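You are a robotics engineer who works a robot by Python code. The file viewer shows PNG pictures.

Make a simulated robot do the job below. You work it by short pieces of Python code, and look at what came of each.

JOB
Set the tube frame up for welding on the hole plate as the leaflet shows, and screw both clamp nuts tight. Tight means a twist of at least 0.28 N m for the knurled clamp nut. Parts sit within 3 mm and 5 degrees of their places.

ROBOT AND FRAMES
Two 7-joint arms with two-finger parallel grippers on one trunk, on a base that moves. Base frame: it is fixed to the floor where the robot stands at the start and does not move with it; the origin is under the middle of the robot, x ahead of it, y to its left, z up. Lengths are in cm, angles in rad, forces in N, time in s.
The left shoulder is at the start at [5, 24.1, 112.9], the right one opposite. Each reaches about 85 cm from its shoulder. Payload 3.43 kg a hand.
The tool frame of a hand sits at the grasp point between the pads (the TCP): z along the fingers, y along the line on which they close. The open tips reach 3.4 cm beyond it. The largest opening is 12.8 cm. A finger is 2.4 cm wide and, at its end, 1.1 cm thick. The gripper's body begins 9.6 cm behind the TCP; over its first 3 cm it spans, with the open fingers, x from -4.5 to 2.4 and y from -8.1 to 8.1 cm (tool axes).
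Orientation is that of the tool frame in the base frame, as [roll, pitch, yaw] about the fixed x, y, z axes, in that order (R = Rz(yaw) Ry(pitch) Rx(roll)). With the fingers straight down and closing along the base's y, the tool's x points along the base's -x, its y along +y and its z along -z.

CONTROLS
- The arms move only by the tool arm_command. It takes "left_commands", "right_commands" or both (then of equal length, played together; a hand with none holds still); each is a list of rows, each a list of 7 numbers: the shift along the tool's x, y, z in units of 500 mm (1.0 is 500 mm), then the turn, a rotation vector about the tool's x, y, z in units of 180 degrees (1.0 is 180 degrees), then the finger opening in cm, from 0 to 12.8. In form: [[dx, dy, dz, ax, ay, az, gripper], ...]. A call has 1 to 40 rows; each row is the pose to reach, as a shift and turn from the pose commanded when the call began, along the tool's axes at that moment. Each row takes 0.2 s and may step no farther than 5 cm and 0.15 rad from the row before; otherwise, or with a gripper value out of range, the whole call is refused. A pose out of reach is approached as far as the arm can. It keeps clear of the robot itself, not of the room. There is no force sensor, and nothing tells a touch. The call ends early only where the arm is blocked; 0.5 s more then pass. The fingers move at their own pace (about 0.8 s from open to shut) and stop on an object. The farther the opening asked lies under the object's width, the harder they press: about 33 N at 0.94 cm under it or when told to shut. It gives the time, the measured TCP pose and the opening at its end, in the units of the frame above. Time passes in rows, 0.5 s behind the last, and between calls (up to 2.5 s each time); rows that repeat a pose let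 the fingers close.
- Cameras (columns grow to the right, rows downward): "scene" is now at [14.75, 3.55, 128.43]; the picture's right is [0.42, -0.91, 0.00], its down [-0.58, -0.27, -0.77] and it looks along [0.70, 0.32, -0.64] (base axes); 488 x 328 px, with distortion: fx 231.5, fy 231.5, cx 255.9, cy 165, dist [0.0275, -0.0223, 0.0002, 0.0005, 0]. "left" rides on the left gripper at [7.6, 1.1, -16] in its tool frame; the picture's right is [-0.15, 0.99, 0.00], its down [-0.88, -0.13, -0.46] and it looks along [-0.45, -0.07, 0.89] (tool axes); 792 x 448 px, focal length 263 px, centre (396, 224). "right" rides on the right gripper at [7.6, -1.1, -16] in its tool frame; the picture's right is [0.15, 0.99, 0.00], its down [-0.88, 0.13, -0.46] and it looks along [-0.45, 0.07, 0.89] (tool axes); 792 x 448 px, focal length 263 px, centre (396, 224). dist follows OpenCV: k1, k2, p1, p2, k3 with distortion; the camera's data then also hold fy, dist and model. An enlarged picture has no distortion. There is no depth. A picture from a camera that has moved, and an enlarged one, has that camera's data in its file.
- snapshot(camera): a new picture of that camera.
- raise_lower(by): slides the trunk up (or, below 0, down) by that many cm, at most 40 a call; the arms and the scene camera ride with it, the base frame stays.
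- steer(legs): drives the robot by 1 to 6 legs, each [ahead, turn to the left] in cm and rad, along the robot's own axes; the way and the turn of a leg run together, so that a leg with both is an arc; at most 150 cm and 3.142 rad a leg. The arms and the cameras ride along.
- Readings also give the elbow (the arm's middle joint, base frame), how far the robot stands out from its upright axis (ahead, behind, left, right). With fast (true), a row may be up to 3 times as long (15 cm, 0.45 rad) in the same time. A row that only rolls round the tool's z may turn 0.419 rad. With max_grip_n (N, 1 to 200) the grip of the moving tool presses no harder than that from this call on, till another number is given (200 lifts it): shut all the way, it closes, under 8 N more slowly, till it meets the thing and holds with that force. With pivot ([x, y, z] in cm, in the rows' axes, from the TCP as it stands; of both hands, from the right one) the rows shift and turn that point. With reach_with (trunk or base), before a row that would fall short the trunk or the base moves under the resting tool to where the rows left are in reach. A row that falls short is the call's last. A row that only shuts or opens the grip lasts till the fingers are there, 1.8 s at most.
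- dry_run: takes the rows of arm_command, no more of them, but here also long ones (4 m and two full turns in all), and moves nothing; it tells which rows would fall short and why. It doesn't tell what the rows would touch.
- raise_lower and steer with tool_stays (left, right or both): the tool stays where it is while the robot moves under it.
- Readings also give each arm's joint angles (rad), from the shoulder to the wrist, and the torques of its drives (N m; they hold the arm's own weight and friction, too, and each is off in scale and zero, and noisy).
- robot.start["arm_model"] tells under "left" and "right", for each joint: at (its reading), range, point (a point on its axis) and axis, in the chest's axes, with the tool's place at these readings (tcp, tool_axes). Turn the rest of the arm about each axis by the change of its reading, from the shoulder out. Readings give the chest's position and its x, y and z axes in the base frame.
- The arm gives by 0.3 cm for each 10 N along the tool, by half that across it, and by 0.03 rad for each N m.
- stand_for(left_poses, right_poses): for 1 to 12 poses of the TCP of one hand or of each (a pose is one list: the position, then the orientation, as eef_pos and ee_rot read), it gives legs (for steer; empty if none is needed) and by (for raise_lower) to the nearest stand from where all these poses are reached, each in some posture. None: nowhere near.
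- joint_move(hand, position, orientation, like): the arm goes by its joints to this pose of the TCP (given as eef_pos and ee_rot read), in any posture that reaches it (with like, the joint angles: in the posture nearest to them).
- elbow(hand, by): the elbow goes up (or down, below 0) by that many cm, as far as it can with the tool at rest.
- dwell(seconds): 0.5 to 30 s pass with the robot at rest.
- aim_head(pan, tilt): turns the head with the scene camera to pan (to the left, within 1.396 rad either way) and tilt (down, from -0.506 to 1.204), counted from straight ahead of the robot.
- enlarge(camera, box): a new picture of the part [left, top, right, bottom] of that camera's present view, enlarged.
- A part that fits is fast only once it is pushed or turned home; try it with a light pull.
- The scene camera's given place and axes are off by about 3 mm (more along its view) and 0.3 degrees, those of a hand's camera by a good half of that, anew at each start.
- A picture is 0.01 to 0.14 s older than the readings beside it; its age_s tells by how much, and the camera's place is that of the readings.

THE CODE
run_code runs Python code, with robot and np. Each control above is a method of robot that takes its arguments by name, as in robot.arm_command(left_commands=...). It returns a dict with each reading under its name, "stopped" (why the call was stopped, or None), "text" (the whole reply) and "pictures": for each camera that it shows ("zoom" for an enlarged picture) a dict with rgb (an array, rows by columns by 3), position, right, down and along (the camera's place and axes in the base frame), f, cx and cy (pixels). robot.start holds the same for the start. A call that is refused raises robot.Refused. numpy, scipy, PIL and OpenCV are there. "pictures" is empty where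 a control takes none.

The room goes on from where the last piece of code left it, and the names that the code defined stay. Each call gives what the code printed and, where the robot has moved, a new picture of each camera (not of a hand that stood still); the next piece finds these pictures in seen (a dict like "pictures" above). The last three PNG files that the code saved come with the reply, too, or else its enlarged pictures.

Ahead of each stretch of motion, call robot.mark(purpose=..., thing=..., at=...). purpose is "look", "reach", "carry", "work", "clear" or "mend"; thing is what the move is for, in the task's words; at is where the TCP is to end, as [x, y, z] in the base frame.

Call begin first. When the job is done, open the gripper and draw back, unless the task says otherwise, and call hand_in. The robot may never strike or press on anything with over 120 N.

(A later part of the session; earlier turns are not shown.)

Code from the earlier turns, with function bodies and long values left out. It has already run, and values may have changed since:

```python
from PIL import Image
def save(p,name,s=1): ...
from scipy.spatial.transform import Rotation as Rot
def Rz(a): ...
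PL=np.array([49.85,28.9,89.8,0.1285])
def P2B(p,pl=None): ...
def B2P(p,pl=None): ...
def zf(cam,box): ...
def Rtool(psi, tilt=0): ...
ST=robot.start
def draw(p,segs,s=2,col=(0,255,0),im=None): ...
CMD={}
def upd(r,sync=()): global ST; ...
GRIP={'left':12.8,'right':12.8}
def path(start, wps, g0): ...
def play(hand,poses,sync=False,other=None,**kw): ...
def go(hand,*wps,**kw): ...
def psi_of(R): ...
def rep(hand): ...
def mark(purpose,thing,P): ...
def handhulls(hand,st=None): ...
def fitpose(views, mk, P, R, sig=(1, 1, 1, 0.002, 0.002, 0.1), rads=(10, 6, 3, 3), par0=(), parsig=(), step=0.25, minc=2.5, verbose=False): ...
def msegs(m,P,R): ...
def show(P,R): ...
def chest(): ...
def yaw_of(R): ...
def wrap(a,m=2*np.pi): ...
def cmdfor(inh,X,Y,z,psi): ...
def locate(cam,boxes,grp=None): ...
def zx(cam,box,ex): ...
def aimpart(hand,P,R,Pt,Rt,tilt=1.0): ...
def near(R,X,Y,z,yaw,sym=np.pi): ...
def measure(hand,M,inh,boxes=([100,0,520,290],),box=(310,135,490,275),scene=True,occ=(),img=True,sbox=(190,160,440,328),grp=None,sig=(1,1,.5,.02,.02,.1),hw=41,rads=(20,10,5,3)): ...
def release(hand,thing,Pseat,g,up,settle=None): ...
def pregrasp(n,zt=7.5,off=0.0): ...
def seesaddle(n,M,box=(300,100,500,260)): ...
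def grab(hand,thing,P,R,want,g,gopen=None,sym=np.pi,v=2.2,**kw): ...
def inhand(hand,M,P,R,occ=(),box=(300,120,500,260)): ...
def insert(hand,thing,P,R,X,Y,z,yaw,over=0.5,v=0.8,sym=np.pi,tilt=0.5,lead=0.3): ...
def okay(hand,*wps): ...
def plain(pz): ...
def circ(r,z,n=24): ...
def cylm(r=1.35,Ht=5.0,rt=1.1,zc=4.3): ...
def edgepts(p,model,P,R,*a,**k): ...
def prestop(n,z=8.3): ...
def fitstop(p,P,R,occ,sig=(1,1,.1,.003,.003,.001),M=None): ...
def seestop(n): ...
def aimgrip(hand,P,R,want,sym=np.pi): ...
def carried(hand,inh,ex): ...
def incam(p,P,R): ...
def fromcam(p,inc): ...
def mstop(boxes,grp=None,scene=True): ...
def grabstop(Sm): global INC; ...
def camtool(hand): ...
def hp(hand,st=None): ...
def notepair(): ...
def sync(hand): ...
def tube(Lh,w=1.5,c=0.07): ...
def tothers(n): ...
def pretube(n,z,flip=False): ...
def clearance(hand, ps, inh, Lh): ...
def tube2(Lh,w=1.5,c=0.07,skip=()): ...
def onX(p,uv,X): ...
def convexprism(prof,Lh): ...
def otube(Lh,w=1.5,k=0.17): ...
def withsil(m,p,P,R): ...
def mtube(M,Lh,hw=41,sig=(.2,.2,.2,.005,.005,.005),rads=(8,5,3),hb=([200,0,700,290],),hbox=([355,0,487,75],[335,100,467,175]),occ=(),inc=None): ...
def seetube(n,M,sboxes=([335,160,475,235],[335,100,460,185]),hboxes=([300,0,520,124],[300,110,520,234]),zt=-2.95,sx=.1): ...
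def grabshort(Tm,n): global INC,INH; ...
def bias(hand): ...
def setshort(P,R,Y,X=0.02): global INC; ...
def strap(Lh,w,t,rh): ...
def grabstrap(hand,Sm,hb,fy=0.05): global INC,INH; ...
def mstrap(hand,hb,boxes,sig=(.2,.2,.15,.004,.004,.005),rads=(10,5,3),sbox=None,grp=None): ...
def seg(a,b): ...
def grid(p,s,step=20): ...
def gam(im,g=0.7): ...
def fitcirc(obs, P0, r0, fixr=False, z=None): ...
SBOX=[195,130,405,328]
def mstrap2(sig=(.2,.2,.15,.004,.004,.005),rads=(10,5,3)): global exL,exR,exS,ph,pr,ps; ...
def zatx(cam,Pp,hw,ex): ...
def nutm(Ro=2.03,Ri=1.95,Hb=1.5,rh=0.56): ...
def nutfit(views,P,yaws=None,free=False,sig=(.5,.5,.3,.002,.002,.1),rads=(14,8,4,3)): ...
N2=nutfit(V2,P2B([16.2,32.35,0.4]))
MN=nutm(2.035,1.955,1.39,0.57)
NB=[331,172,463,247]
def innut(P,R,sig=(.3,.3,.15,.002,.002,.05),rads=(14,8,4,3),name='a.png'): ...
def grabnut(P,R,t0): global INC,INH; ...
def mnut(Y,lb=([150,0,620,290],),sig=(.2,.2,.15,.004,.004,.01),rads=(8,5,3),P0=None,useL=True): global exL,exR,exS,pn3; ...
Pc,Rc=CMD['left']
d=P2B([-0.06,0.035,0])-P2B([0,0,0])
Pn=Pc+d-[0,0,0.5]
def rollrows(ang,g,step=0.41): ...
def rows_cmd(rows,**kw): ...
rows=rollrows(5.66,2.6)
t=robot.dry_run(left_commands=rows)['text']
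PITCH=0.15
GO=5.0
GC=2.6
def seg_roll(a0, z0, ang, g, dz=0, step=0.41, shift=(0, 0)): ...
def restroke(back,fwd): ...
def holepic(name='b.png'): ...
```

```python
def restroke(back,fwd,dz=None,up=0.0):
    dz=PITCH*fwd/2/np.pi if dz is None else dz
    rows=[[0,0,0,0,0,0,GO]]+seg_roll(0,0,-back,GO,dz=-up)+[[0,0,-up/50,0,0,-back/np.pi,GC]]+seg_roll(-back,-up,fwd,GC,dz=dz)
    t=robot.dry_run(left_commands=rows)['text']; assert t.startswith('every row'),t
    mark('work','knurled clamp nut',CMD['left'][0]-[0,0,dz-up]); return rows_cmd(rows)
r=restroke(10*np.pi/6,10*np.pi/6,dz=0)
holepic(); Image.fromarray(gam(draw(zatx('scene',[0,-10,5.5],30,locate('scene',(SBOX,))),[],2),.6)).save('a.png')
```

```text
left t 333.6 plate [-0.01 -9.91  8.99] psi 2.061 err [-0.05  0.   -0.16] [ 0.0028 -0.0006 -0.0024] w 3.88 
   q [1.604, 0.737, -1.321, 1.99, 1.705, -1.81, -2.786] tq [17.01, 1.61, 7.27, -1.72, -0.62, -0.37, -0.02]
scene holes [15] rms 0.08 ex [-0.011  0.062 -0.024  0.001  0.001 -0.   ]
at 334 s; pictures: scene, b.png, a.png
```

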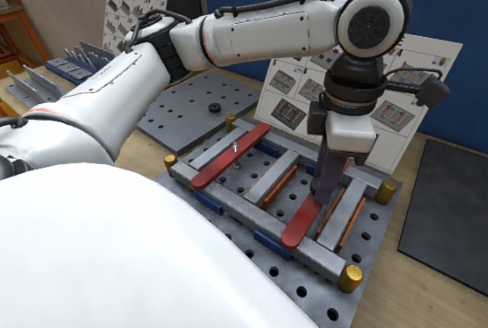

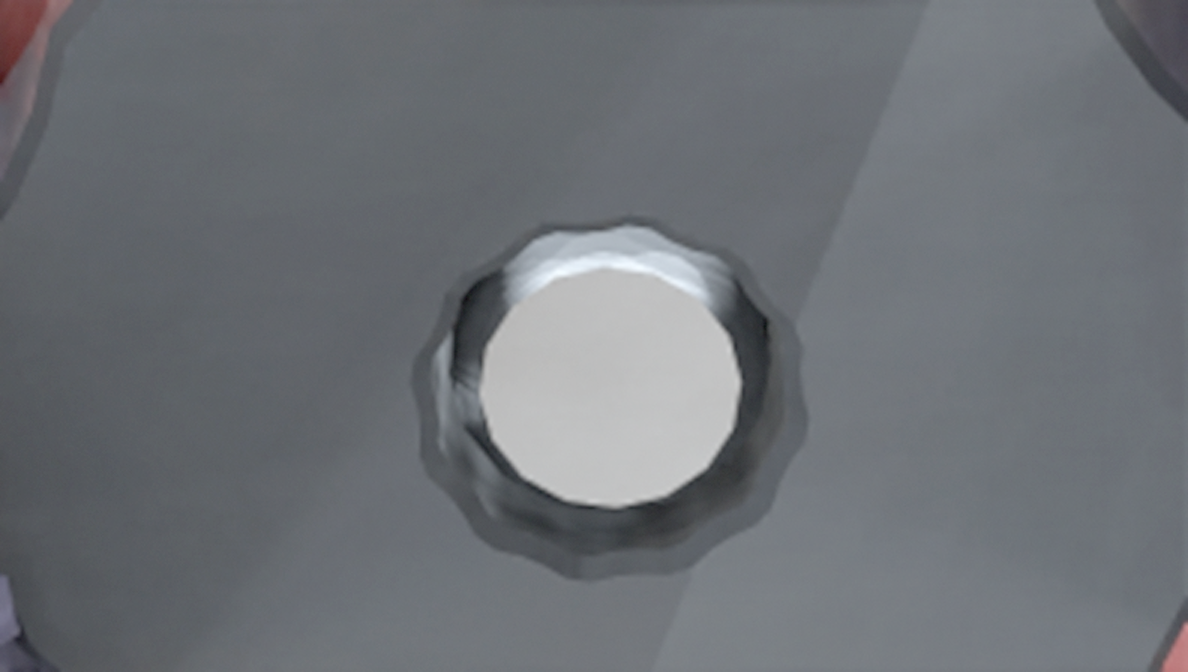

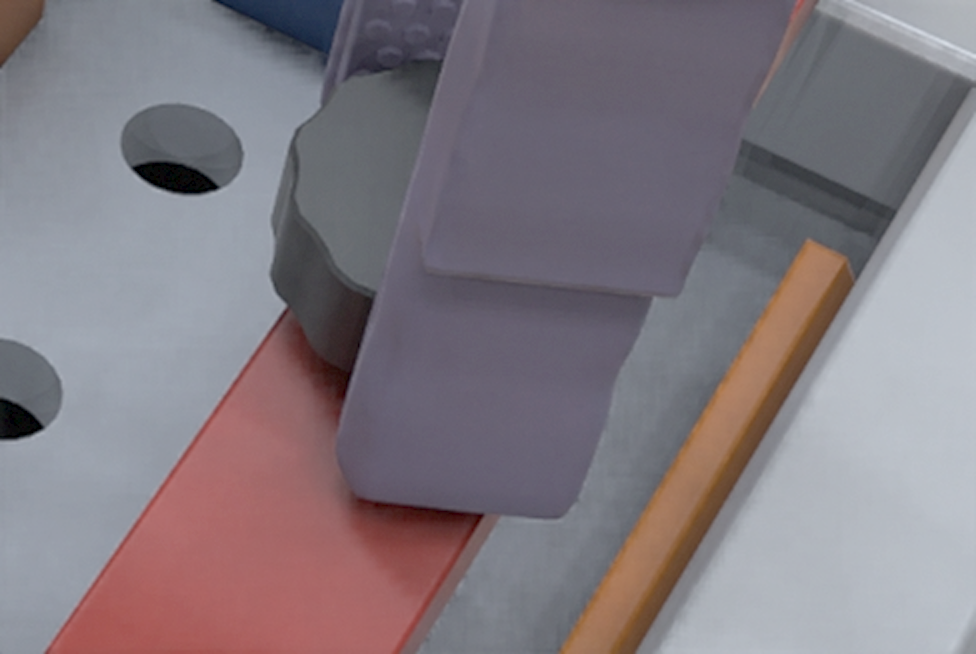

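```python
def tq7(): return ST['left_joint torques'][6]
def nudge(ang,dz=0,**kw):
    mark('work','knurled clamp nut',CMD['left'][0]-[0,0,dz])
    rows=seg_roll(0,0,ang,GC,dz=dz) if ang>0.14 else [[0,0,dz/50,0,0,ang/np.pi,GC]]
    r=upd(robot.arm_command(left_commands=rows,**kw)); Pc,Rc=CMD['left']; e=np.array(rows[-1])
    if r.get('stopped'): print(r['text'])
    CMD['left']=(Pc+Rc@(e[:3]*50),Rc@Rot.from_rotvec(e[3:6]*np.pi).as_matrix())
    print('  +%.2f'%ang,'t',ST['time'],'q7',ST['left_joint angles'][6],'lag %.3f'%wrap(psi_of(hp('left')[1])-psi_of(CMD['left'][1]),2*np.pi),'w',ST['left_gripper_width'],'tq',ST['left_joint torques'])
back=10*np.pi/6; fwd=2.1
rows=[[0,0,0,0,0,0,GO]]+seg_roll(0,0,-back,GO)+[[0,0,0,0,0,-back/np.pi,GC]]+seg_roll(-back,0,fwd,GC,dz=0.08)
mark('work','knurled clamp nut',CMD['left'][0]-[0,0,0.08]); rows_cmd(rows,max_grip_n=18)
tot=fwd
while abs(tq7())<0.13 and tot<5.0:
    nudge(0.6); tot+=0.6
print(tot); holepic(); save(zf('left',NB),'a.png')
```

```text
left t 340.3 plate [ 0.03 -9.99  9.26] psi -1.090 err [-0.02 -0.08  0.18] [-0.0077 -0.0034 -0.0062] w 3.88 
   q [1.745, 0.757, -1.475, 1.988, 1.773, -1.705, 0.326] tq [12.43, 1.1, 4.49, -0.75, -0.01, -1.37, -0.07]
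  +0.60 t 341.2 q7 -0.265 lag -0.002 w 3.88 tq [12.07, 0.93, 4.15, -0.78, -0.21, -0.74, -0.06]
  +0.60 t 342.4 q7 -0.867 lag -0.005 w 3.85 tq [12.74, 1.92, 4.27, -1.88, -1.18, -0.66, -0.05]
  +0.60 t 343.4 q7 -1.464 lag -0.006 w 3.85 tq [12.66, 1.31, 4.59, -1.75, -1.2, -0.59, -0.06]
  +0.60 t 344.3 q7 -2.056 lag -0.004 w 3.85 tq [12.97, 0.27, 4.97, -1.53, -0.4, -0.47, -0.06]
  +0.60 t 345.2 q7 -2.649 lag 0.004 w 3.85 tq [12.32, 0.81, 4.86, -0.69, 0.35, -0.65, -0.06]
5.1
at 345 s; pictures: scene, left, b.png, a.png
```

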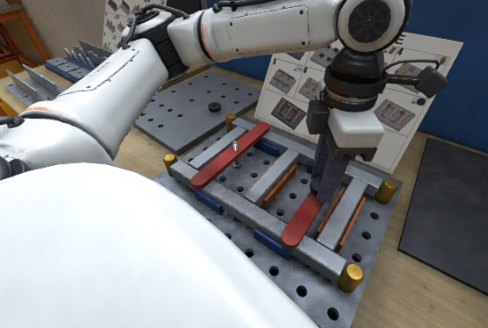

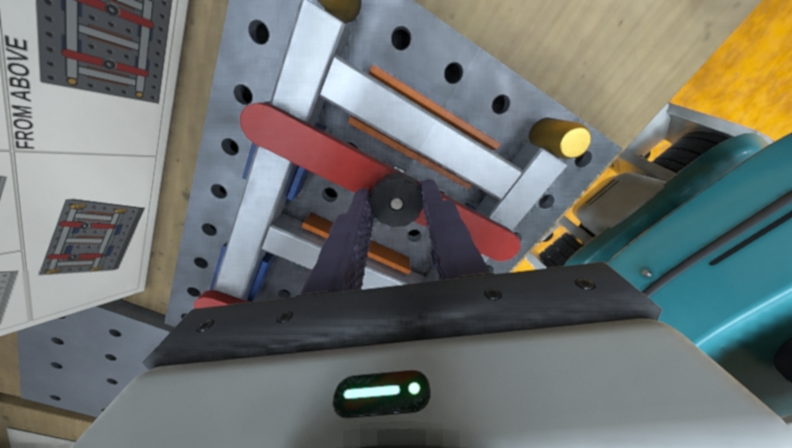

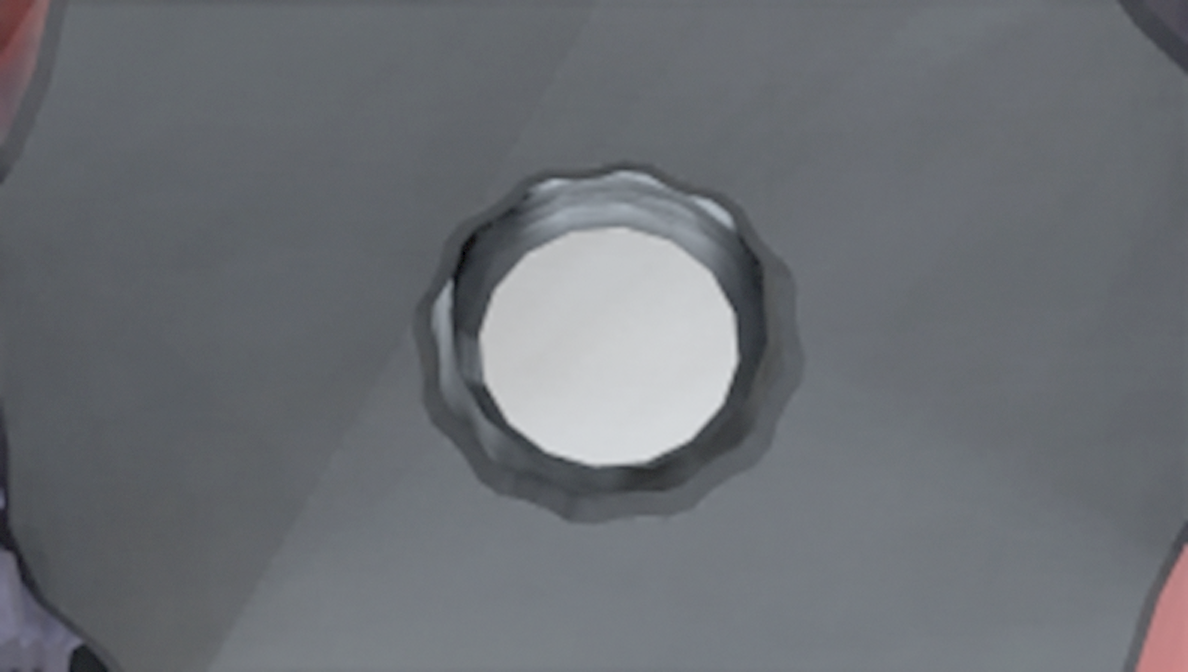

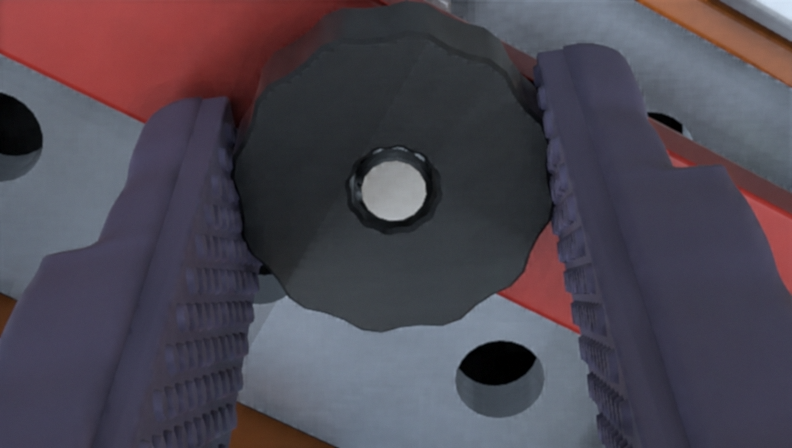

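```python
back=10*np.pi/6; fwd=0.9
rows=[[0,0,0,0,0,0,GO]]+seg_roll(0,0,-back,GO)+[[0,0,0,0,0,-back/np.pi,GC]]+seg_roll(-back,0,fwd,GC,dz=0.06)
mark('work','knurled clamp nut',CMD['left'][0]-[0,0,0.06]); rows_cmd(rows)
tot=fwd
while abs(tq7())<0.14 and tot<4.8:
    nudge(0.75); tot+=0.75
print(tot); holepic(); save(zf('left',NB),'a.png')
```

```text
left t 351.7 plate [ 1.000e-02 -1.002e+01  9.290e+00] psi 0.254 err [-0.03 -0.1   0.27] [-0.0005 -0.0061  0.0019] w 3.65 
   q [1.824, 0.756, -1.564, 1.984, 1.806, -1.662, 1.66] tq [10.41, 0.01, 3.41, -0.51, 0.2, -0.24, 0.02]
  +0.75 t 352.8 q7 0.902 lag -0.005 w 3.66 tq [11.28, 0.83, 3.56, -1.91, -0.93, -0.35, -0.05]
  +0.75 t 353.8 q7 0.166 lag -0.001 w 3.66 tq [10.3, -0.03, 3.07, -0.64, -0.36, -0.67, -0.06]
  +0.75 t 354.7 q7 -0.581 lag -0.005 w 3.66 tq [11.44, 1.6, 3.42, -1.21, -0.63, -0.97, -0.05]
  +0.75 t 355.6 q7 -1.314 lag 0.006 w 3.66 tq [11.44, 0.94, 3.86, -1.25, -1.03, -0.35, -0.15]
3.9
at 356 s; pictures: scene, left, b.png, a.png
```

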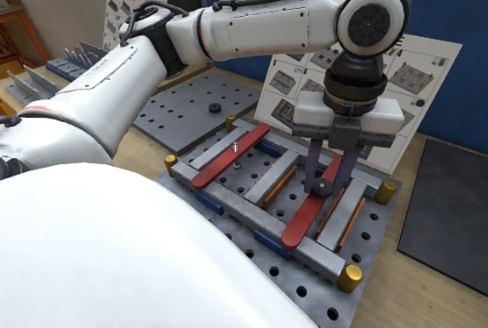

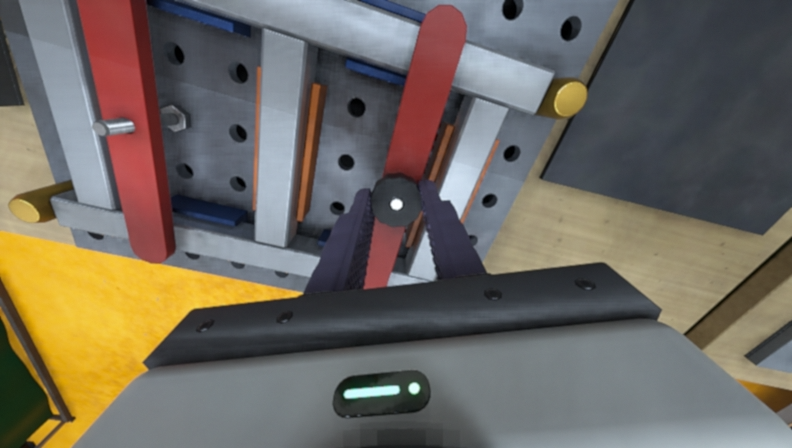

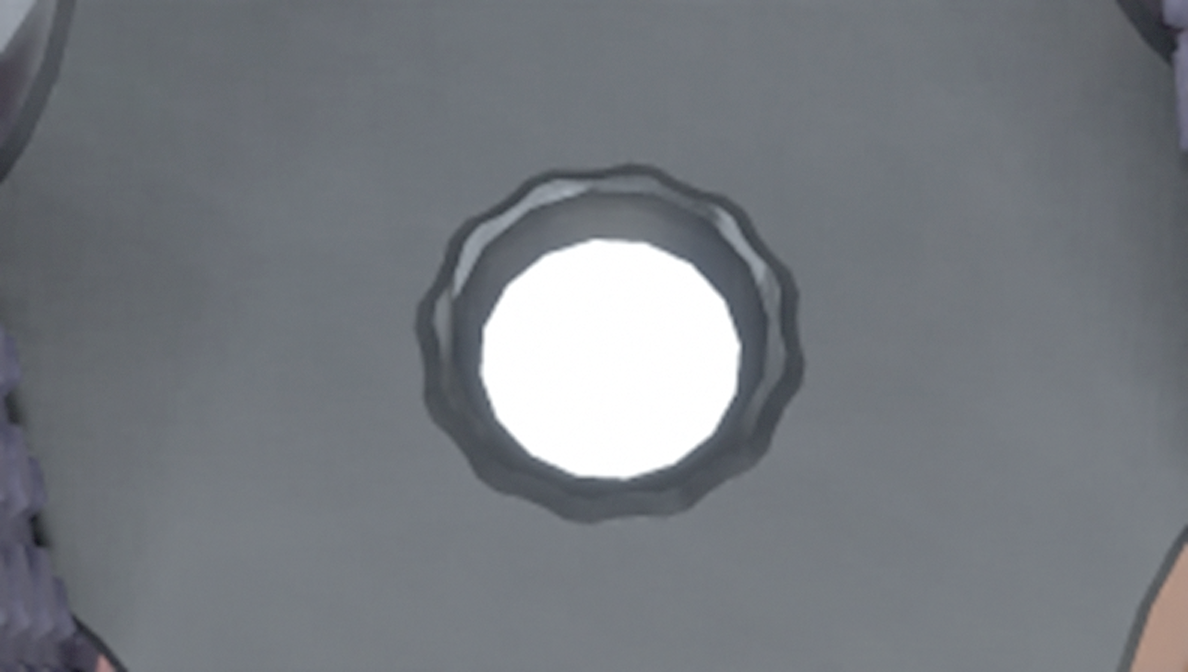

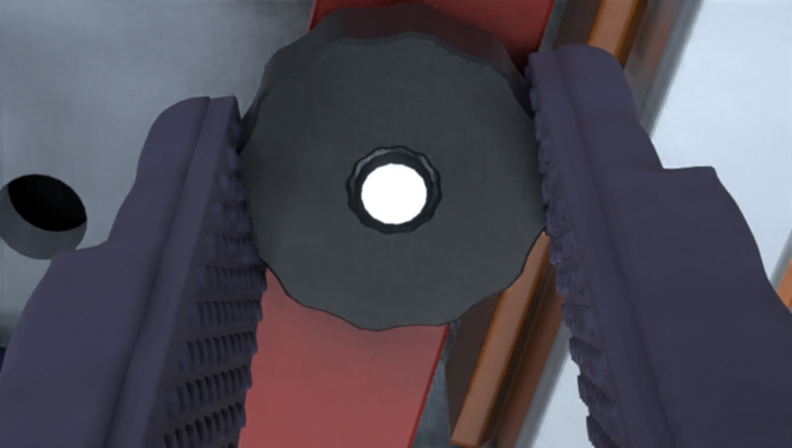

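```python
def slip():
    Pt,Rt=hp('left'); ph=zf('left',[331,162,463,237]); y=psi_of(Rt)+PL[3]+np.pi/12
    P,R=nutfit([(ph,handhulls('left'))],Pt+Rt@np.array([0,0,2.15]),yaws=y+np.array([0,.13,.26,.39]),sig=(.2,.2,.15,.002,.002,.08),rads=(10,6,3))
    print('    nut in hand %.3f'%wrap(yaw_of(R)-y,np.pi/6),'nut yaw mod 30 %.3f'%wrap(yaw_of(R)-PL[3],np.pi/6)); return P,R,ph
slip(); nudge(0.25); slip()
if abs(tq7())<0.45: nudge(0.25); slip()
save(zf('left',NB),'a.png')
```

```text
nut in hand -0.044 nut yaw mod 30 0.093
  +0.25 t 356.3 q7 -1.56 lag 0.008 w 3.66 tq [11.15, 0.66, 3.96, -0.96, -0.45, 0.05, -0.22]
    nut in hand -0.046 nut yaw mod 30 -0.156
  +0.25 t 356.9 q7 -1.806 lag 0.011 w 3.66 tq [12.13, 0.35, 4.52, -0.69, -0.55, 0.01, -0.34]
    nut in hand -0.044 nut yaw mod 30 0.122
at 357 s; pictures: scene, left, a.png
```

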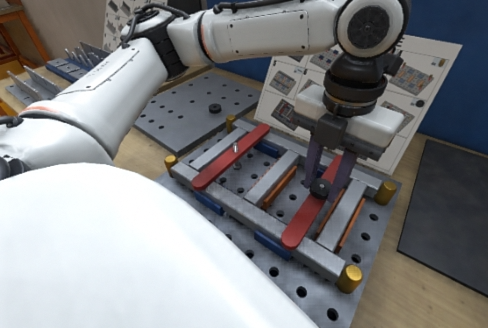

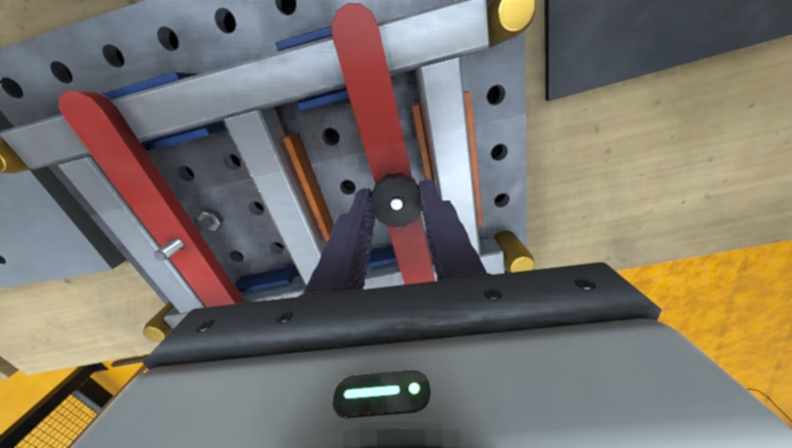

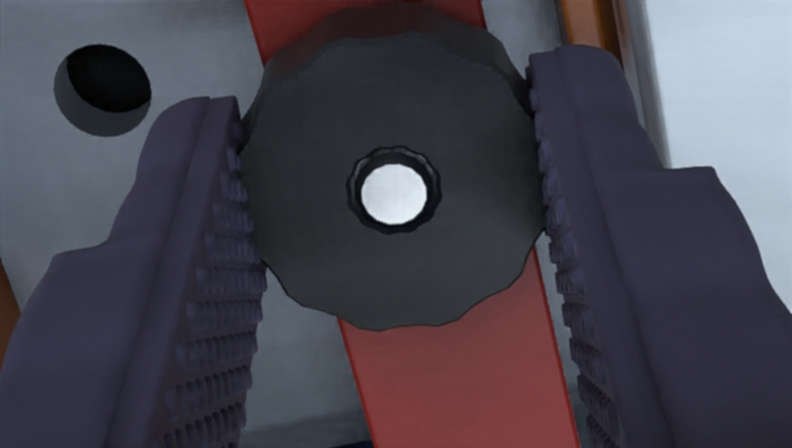

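```python
nudge(0.38); slip()
print([robot.snapshot(camera='left').get('left_joint torques',[None]*7)[6] for _ in range(4)])
save(zf('left',NB),'a.png')
```

```text
+0.38 t 357.7 q7 -2.182 lag 0.016 w 3.76 tq [11.92, 0.29, 4.17, -0.2, -0.16, -0.61, -0.54]
    nut in hand 0.016 nut yaw mod 30 -0.193
[None, None, None, None]
at 358 s; pictures: scene, left, a.png
```

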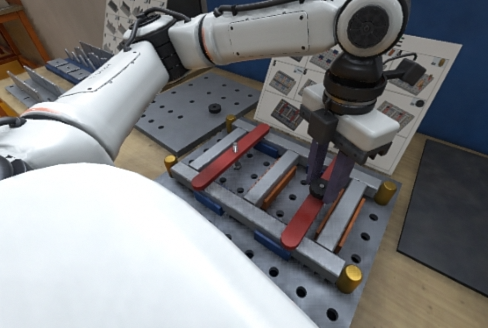

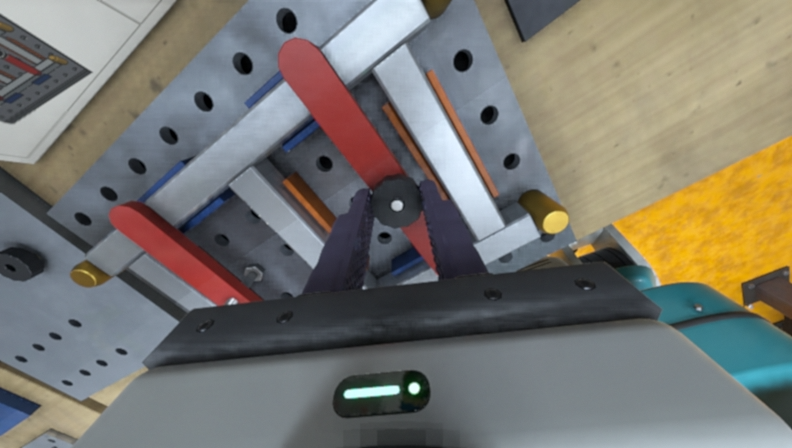

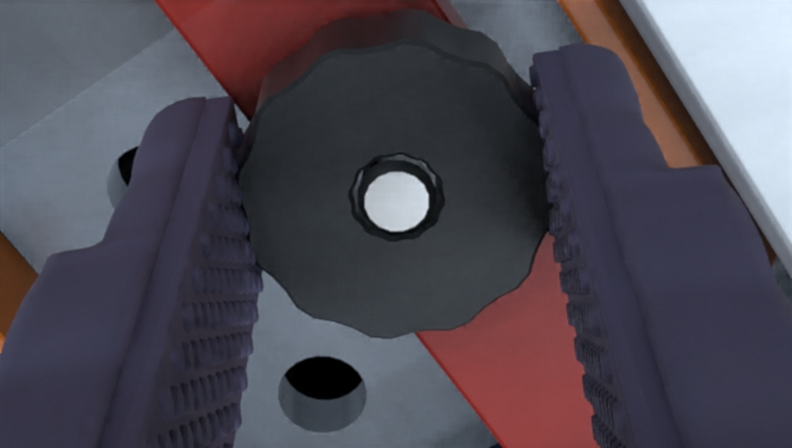

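```python
exS=locate('scene',(SBOX,)); s=zatx('scene',B2P(N2[0])-[0,0,.5],16,exS)
P,R=fitpose([(s,[])],MN,*N2,sig=(.4,.4,.05,.002,.002,.05),rads=(14,8,4,3),step=.05,verbose=True); print(show(P,R)); assert np.linalg.norm(P-N2[0])<0.4
Image.fromarray(gam(draw(s,msegs(MN,P,R),1.6),.6)).save('c.png')
Pc,Rc=CMD['left']; p0=psi_of(Rc); p0=p0-2*np.pi if p0>0 else p0; p1=yaw_of(N2[1])-PL[3]+np.pi/12-2*np.pi/6; print(p0,p1)
Rp=lambda f:Rtool(p0+(p1-p0)*f+PL[3]); Ph=N2[0]+[0,0,1.9+4.0]
A=Pc+[0,0,3.6]; B=Ph+[0,0,4.6]
wps=[dict(P=A,R=Rp(0.04),v=3,r=2,w=.145),dict(P=(A+B)/2+[0,0,.5],R=Rp(.5),g=5.6,w=.145),dict(P=B,R=Rp(.92),w=.145,r=3),dict(P=Ph,R=Rp(1),v=2.5,w=.145)]
ps=path((Pc,Rc),wps,GO); print(np.array([np.r_[B2P(x[0]),psi_of(x[1]),x[2]] for x in ps]).round(2).tolist()); okay('left',*wps)
mark('clear','knurled clamp nut',A); play('left',[(Pc,Rc,GO)])
mark('reach','knurled clamp nut',Ph); play('left',ps)
```

```text
scene holes [13] rms 0.03 ex [ 0.006  0.065 -0.009  0.001  0.    -0.   ]
  n [422] med 0.23 x [-0.022 -0.04   0.051  0.002 -0.001 -0.003] sd [0.036 0.05  0.036 0.001 0.001 0.006]
[16.264 32.358  0.488] yaw 0.0411 up [-0.0056 -0.0024]
-3.628024488034022 -0.7409685829802346
[[0.05, -9.91, 10.06, 2.69, 5.0], [0.23, -9.42, 12.18, 2.77, 5.0], [0.87, -7.77, 12.58, 2.91, 5.06], [1.73, -5.52, 12.54, 3.05, 5.12], [2.59, -3.28, 12.51, -3.1, 5.19], [3.46, -1.03, 12.47, -2.95, 5.25], [4.32, 1.22, 12.44, -2.81, 5.32], [5.18, 3.46, 12.4, -2.67, 5.38], [6.04, 5.71, 12.36, -2.53, 5.44], [6.91, 7.96, 12.33, -2.39, 5.51], [7.77, 10.2, 12.29, -2.25, 5.57], [8.68, 12.56, 12.19, -2.11, 5.6], [9.62, 15.02, 12.04, -1.97, 5.6], [10.57, 17.48, 11.88, -1.83, 5.6], [11.51, 19.95, 11.72, -1.69, 5.6], [12.46, 22.41, 11.57, -1.54, 5.6], [13.4, 24.87, 11.41, -1.4, 5.6], [14.34, 27.33, 11.26, -1.26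, 5.6], [15.29, 29.78, 11.1, -1.12, 5.6], [15.99, 31.62, 10.47, -0.98, 5.6], [16.29, 32.39, 8.54, -0.85, 5.6], [16.29, 32.39, 6.94, -0.77, 5.6], [16.29, 32.39, 6.34, -0.74, 5.6]]
left t 358.5 plate [ 0.   -9.76  8.96] psi 2.657 err [-0.04  0.15 -0.06] [-0.0012 -0.003   0.0018] w 5.01 
   q [1.611, 0.742, -1.337, 1.991, 1.705, -1.794, -2.194] tq [13.12, -0.41, 4.99, -0.68, 0.01, 0.01, -0.05]
left t 363.4 plate [16.23 32.5   6.32] psi -0.741 err [-0.07  0.1  -0.02] [-0.     -0.0035  0.0003] w 5.54 
   q [1.677, 1.107, -1.513, 0.84, 1.503, -1.714, -0.845] tq [12.69, -0.8, 3.71, 0.8, 0.06, -0.03, -0.04]
at 363 s; pictures: scene, left, c.png
```

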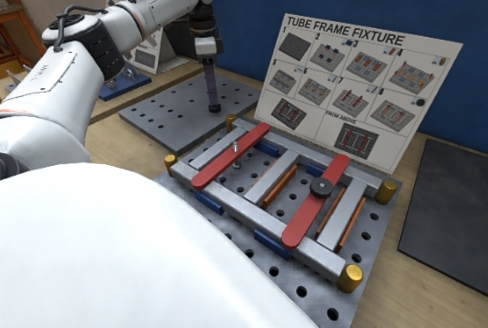

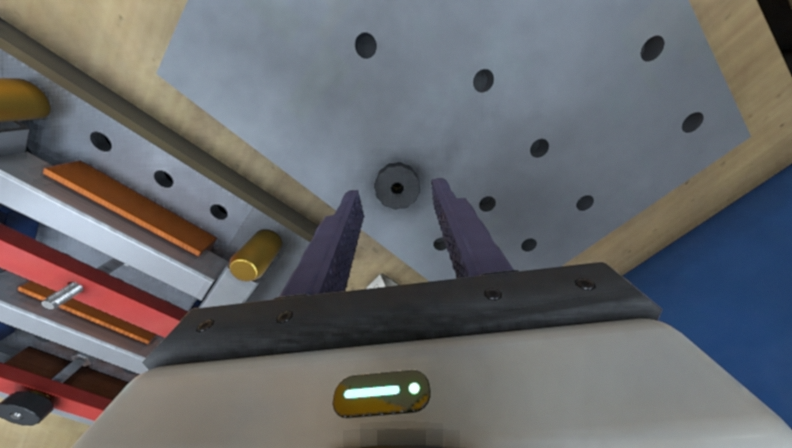

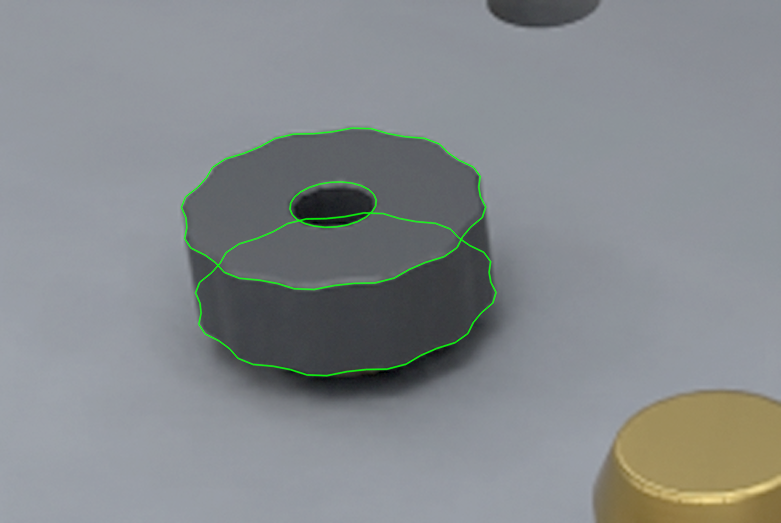

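```python
def atdepth(P,ph,z):
    Pt,Rt=hp('left'); o=Rt.T@(ph['position']-Pt); t=Rt.T@(P-Pt); return o+(t-o)*(z-o[2])/(t[2]-o[2])
NB=[331,152,463,227]
P,R,ph=innut(*N2,sig=(.4,.4,.2,.002,.002,.05),name='c.png'); zt=B2P(CMD['left'][0])[2]-0.44; t0=atdepth(P,ph,zt); print(t0)
NB=[331,162,463,237]
Pc,Rc=CMD['left']; Rn=Rtool(psi_of(Rc)+PL[3]+wrap(yaw_of(R)-psi_of(hp('left')[1])-PL[3]-np.pi/12,np.pi/6))
Pn=Pc+Rc@(t0-[0,0.0,1.95]); mark('reach','knurled clamp nut',Pn)
go('left',dict(P=Pn,R=Rn,v=1.8))
Pt,Rt=hp('left'); P,R,ph=innut(Pt+Rt@np.array([0,0,2.1]),R,name='b.png'); t=atdepth(P,ph,1.95); print(t)
dx=np.array([t[0]*1.2,0,0]) if abs(t[0])>0.06 else np.zeros(3); Pn=Pn+Rn@dx
play('left',([(Pn,Rn,GRIP['left'])] if dx.any() else [])+[(Pn,Rn,GC)],max_grip_n=21)
Pt,Rt=hp('left'); P,R,ph=innut(Pt+Rt@np.array([0,0,2.1]),R); t=atdepth(P,ph,1.95); print(t)
INH=(t,Rt.T@Rz(yaw_of(R))); INC=incam(ph,Pt+Rt@INH[0],Rt@INH[1])
```

```text
nut [16.329 32.49   0.518] yaw 0.0436 up [-0.0043  0.0007] in tool [-0.065  0.051  5.801] turn -0.001
[-0.09864277  0.04661029  5.89679708]
left t 364.6 plate [16.64 32.39  2.45] psi -0.741 err [0.25 0.03 0.06] [-0.002  -0.0014  0.0007] w 5.54 
   q [1.581, 1.107, -1.504, 0.843, 1.524, -1.628, -0.841] tq [12.52, 0.47, 3.83, 0.64, 0.06, 0.09, 0.04]
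  nut [16.465 32.511  0.561] yaw 0.0464 up [-0.0043  0.0017] in tool [ 0.215 -0.033  1.888] turn 0.002
[ 0.18921569 -0.03676246  1.95      ]
left t 366.0 plate [16.41 32.51  2.32] psi -0.741 err [ 0.19 -0.01 -0.07] [-0.002  -0.0033  0.0007] w 3.83 
   q [1.581, 1.114, -1.503, 0.846, 1.524, -1.628, -0.845] tq [12.84, 0.33, 3.69, 0.53, 0.07, -0.01, 0.01]
  nut [16.46  32.476  0.458] yaw 0.0562 up [-0.0044  0.0032] in tool [-0.048  0.005  1.861] turn 0.012
[-8.60773413e-02  3.44813658e-04  1.95000000e+00]
at 366 s; pictures: scene, left, c.png, b.png, a.png
```

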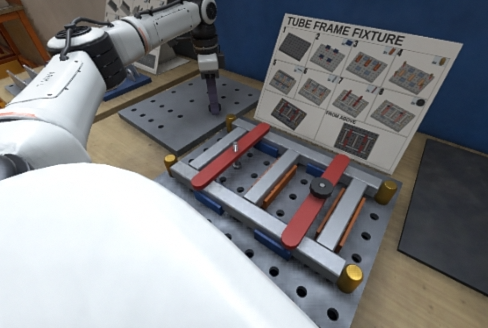

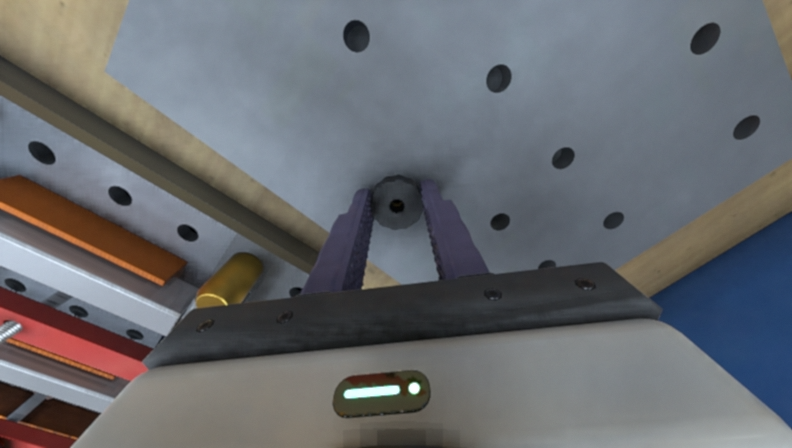

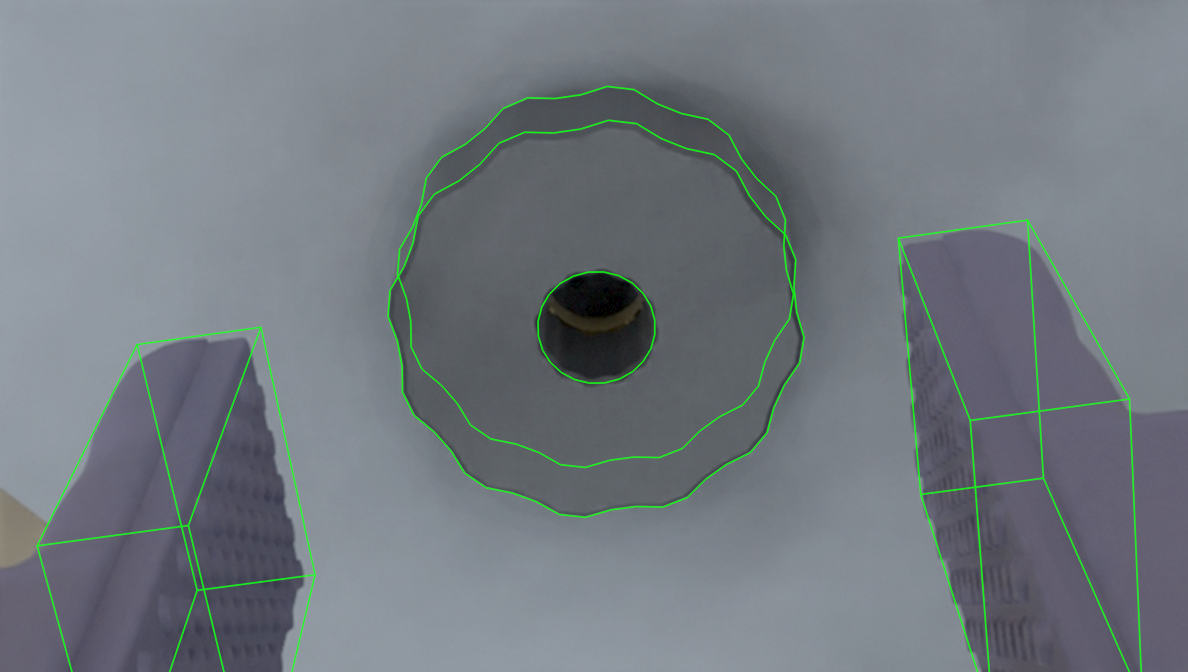

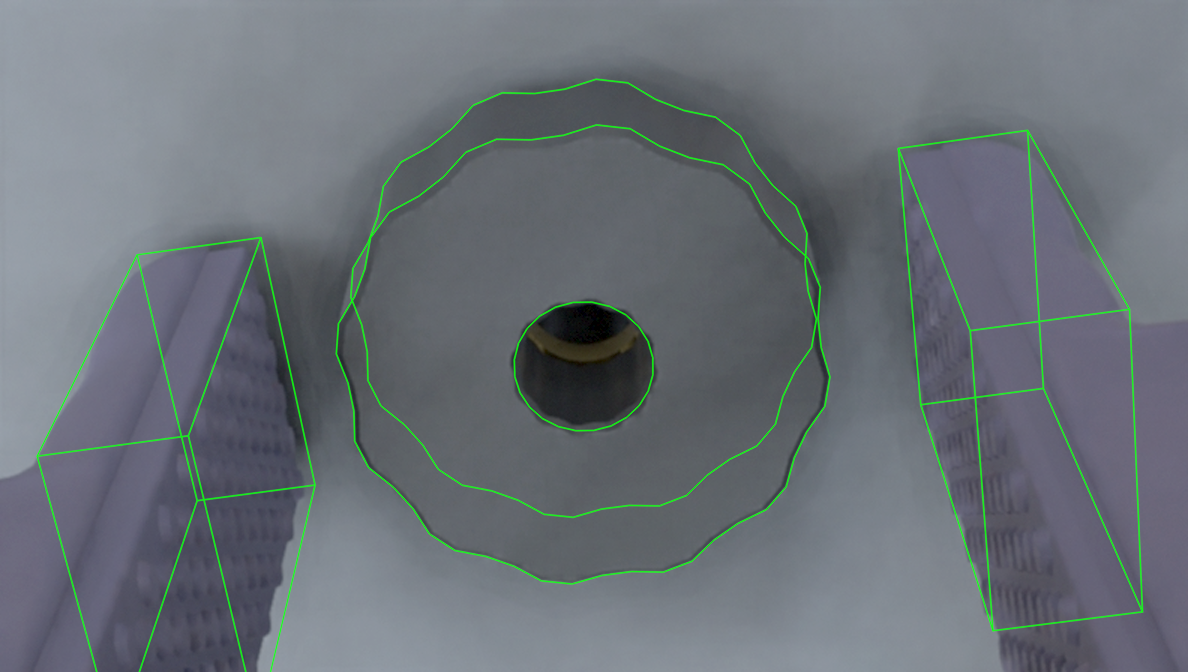

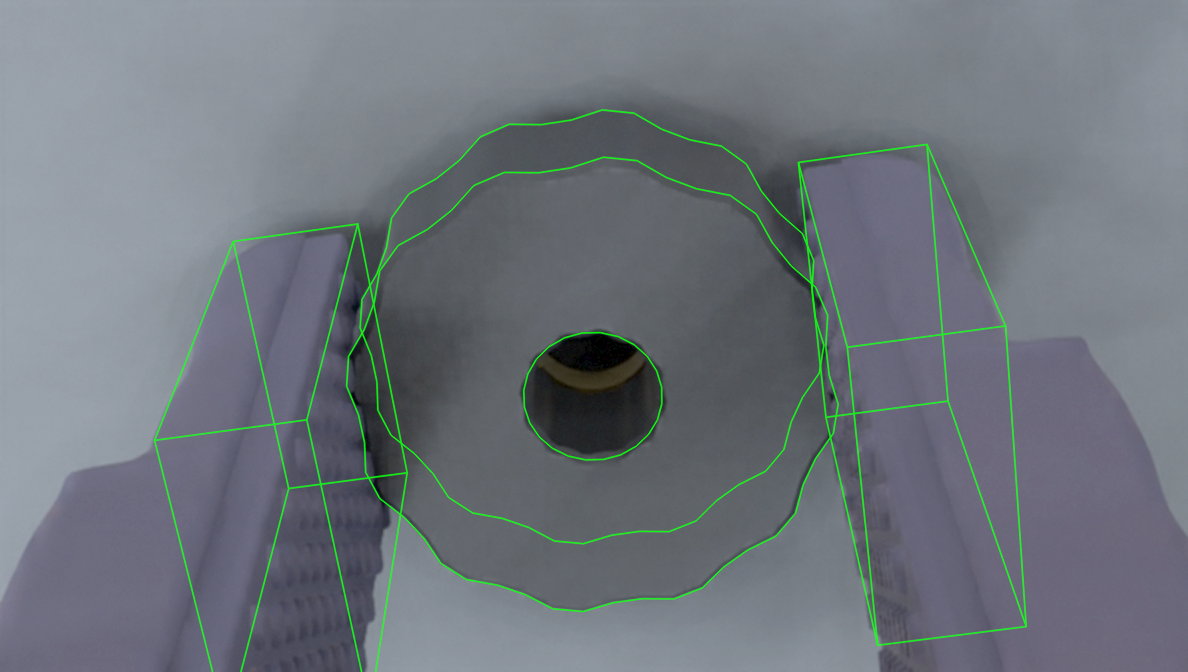

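```python
Pt,Rt=hp('left'); t=atdepth(P,ph,1.88); INH=(t,INH[1]); INC=incam(ph,Pt+Rt@INH[0],Rt@INH[1])
Pc,Rc=CMD['left']; p0=psi_of(Rc); p1=1.80; Rp=lambda f:Rtool(p0+(p1-p0)*f+PL[3])
Pt,Rt=cmdfor(INH,0,10,9.6,p1); A=Pc+[0,0,9.5]; B=Pt+[0,0,1.6]
wps=[dict(P=A,R=Rp(.12),r=6,w=.145),dict(P=B,R=Rp(.96),r=2,w=.145),dict(P=Pt,R=Rt,v=1.5)]
ps=path(CMD['left'],wps,GC); print(np.array([np.r_[B2P(x[0]),psi_of(x[1])] for x in ps]).round(2).tolist()); okay('left',*wps)
mark('carry','knurled clamp nut',Pt); play('left',ps)
P,R=mnut(10,lb=([100,0,700,290],))
```

```text
[[16.23, 32.52, 3.43, -0.71], [16.23, 32.52, 5.96, -0.63], [15.91, 32.08, 9.58, -0.5], [15.03, 30.85, 11.16, -0.36], [14.32, 29.86, 11.7, -0.22], [13.46, 28.66, 12.04, -0.08], [12.43, 27.23, 12.17, 0.06], [11.37, 25.75, 12.25, 0.2], [10.3, 24.27, 12.32, 0.34], [9.24, 22.79, 12.4, 0.48], [8.18, 21.3, 12.48, 0.62], [7.11, 19.82, 12.56, 0.76], [6.05, 18.34, 12.64, 0.9], [4.98, 16.86, 12.72, 1.04], [3.92, 15.38, 12.79, 1.18], [2.85, 13.89, 12.87, 1.32], [1.79, 12.41, 12.95, 1.47], [0.79, 11.03, 13.0, 1.6], [0.31, 10.36, 12.86, 1.7], [0.02, 9.95, 11.95, 1.77], [0.02, 9.95, 11.48, 1.8]]
left t 370.6 plate [-0.14  9.98 11.37] psi 1.801 err [-0.16  0.03 -0.11] [ 0.0015 -0.0004  0.0007] w 3.83 
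   q [1.751, 1.337, -1.4, 2.044, 1.772, -1.859, 2.704] tq [9.03, -0.96, 4.8, -0.72, 0.03, 0.11, -0.03]
scene holes [14] rms 0.03 ex [ 0.023  0.058 -0.022  0.     0.     0.   ]
left holes [13] rms 0.08 ex [-0.049 -0.027 -0.031 -0.001  0.001  0.001]
right holes [11] rms 0.04 ex [-0.004  0.031  0.057  0.001  0.002  0.001]
 carried [-0.121 10.015  9.515] yaw 2.5980 up [-0.0009  0.0011]
  n [122, 120, 238] med 0.31 x [ 0.006  0.006 -0.008  0.005  0.004  0.005] sd [0.002 0.004 0.004 0.002 0.002 0.003]
 fit [-0.114 10.02   9.507] yaw 2.6034 up [ 0.0022 -0.0042]
at 371 s; pictures: scene, left, a.png
```

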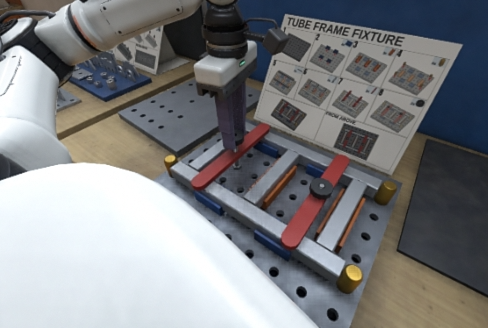

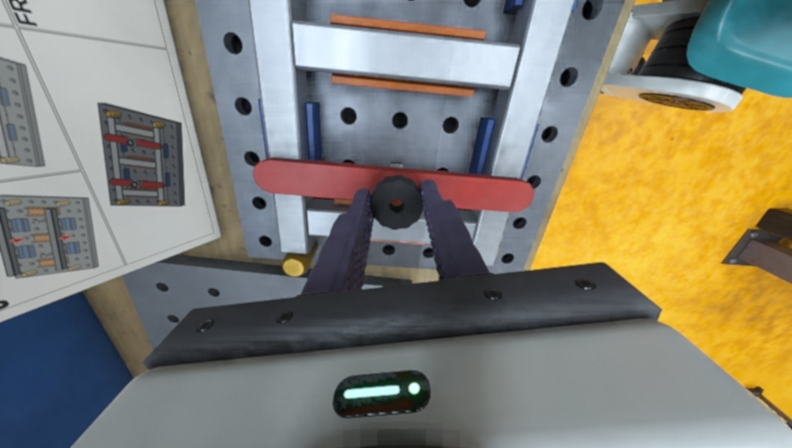

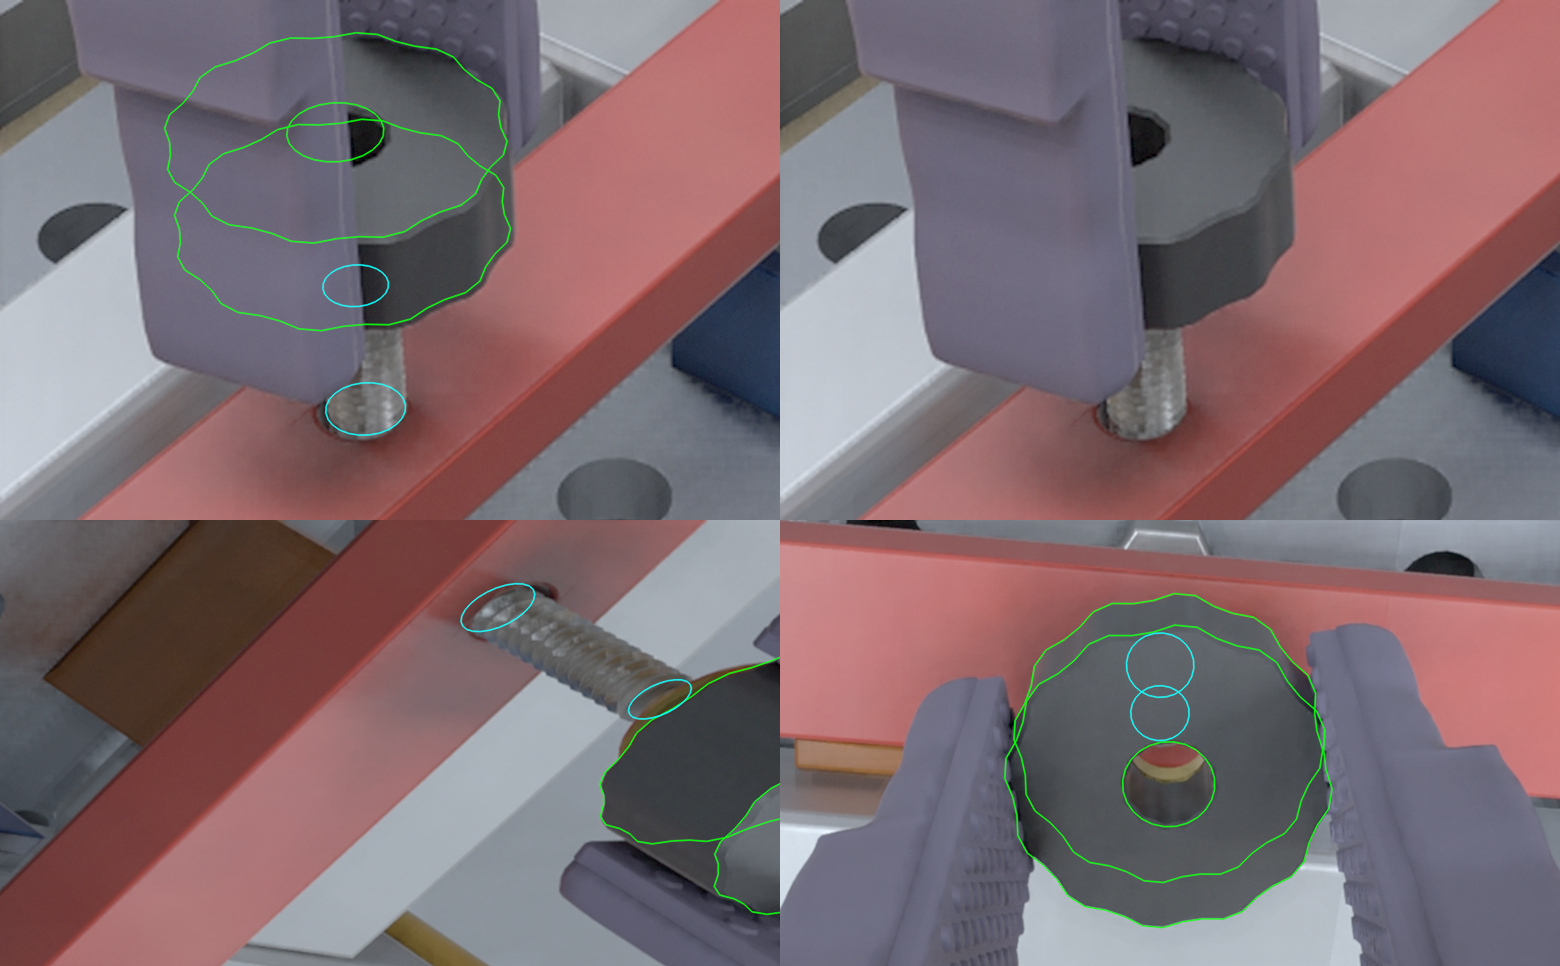

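```python
Pc,Rc=CMD['left']; d=P2B([0.09,-0.01,0])-P2B([0,0,0]); Rn=Rz(0.13)@Rc; Pn=Pc+d-[0,0,0.95]; q1=ST['left_joint torques'][0]
mark('work','knurled clamp nut',Pn-[0,0,1.15])
play('left',[(Pc+d*.8-[0,0,0.1],Rz(0.08)@Rc,GC),(Pc+d-[0,0,0.3],Rn,GC),(Pc+d-[0,0,0.65],Rn,GC),(Pn,Rn,GC)])
P,R=mnut(10,lb=([100,0,700,290],)); holepic()
zt=B2P(P)[2]
if zt<8.72 and ST['left_joint torques'][2]>3.6:
    dz=zt-7.62+0.2; d=P2B([-0.02,0.0,0])-P2B([0,0,0])
    play('left',[(Pn+d*f-[0,0,dz*f],Rn,GC) for f in (.35,.72,1)])
    P,R=mnut(10,lb=([100,0,700,290],)); holepic()
```

```text
left t 371.7 plate [ 0.19 10.01 10.93] psi 1.932 err [0.09 0.07 0.4 ] [-0.0012 -0.0061  0.0022] w 3.84 
   q [1.737, 1.339, -1.401, 2.04, 1.758, -1.843, 2.827] tq [4.8, -1.28, 1.37, -0.27, 0.16, 0.06, 0.0]
scene holes [15] rms 0.07 ex [-0.008  0.053  0.002  0.     0.001 -0.   ]
left holes [14] rms 0.05 ex [ 0.052 -0.024 -0.033 -0.002  0.001  0.001]
right holes [11] rms 0.04 ex [0.014 0.084 0.017 0.    0.001 0.001]
 carried [ 0.116 10.034  9.084] yaw 2.7293 up [-0.0067  0.003 ]
  n [105, 124, 250] med 0.43 x [ 0.004 -0.004  0.013  0.004  0.001  0.004] sd [0.002 0.004 0.005 0.002 0.002 0.003]
 fit [ 0.12  10.03   9.096] yaw 2.7331 up [-0.0058 -0.001 ]
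at 372 s; pictures: scene, left, a.png, b.png
```

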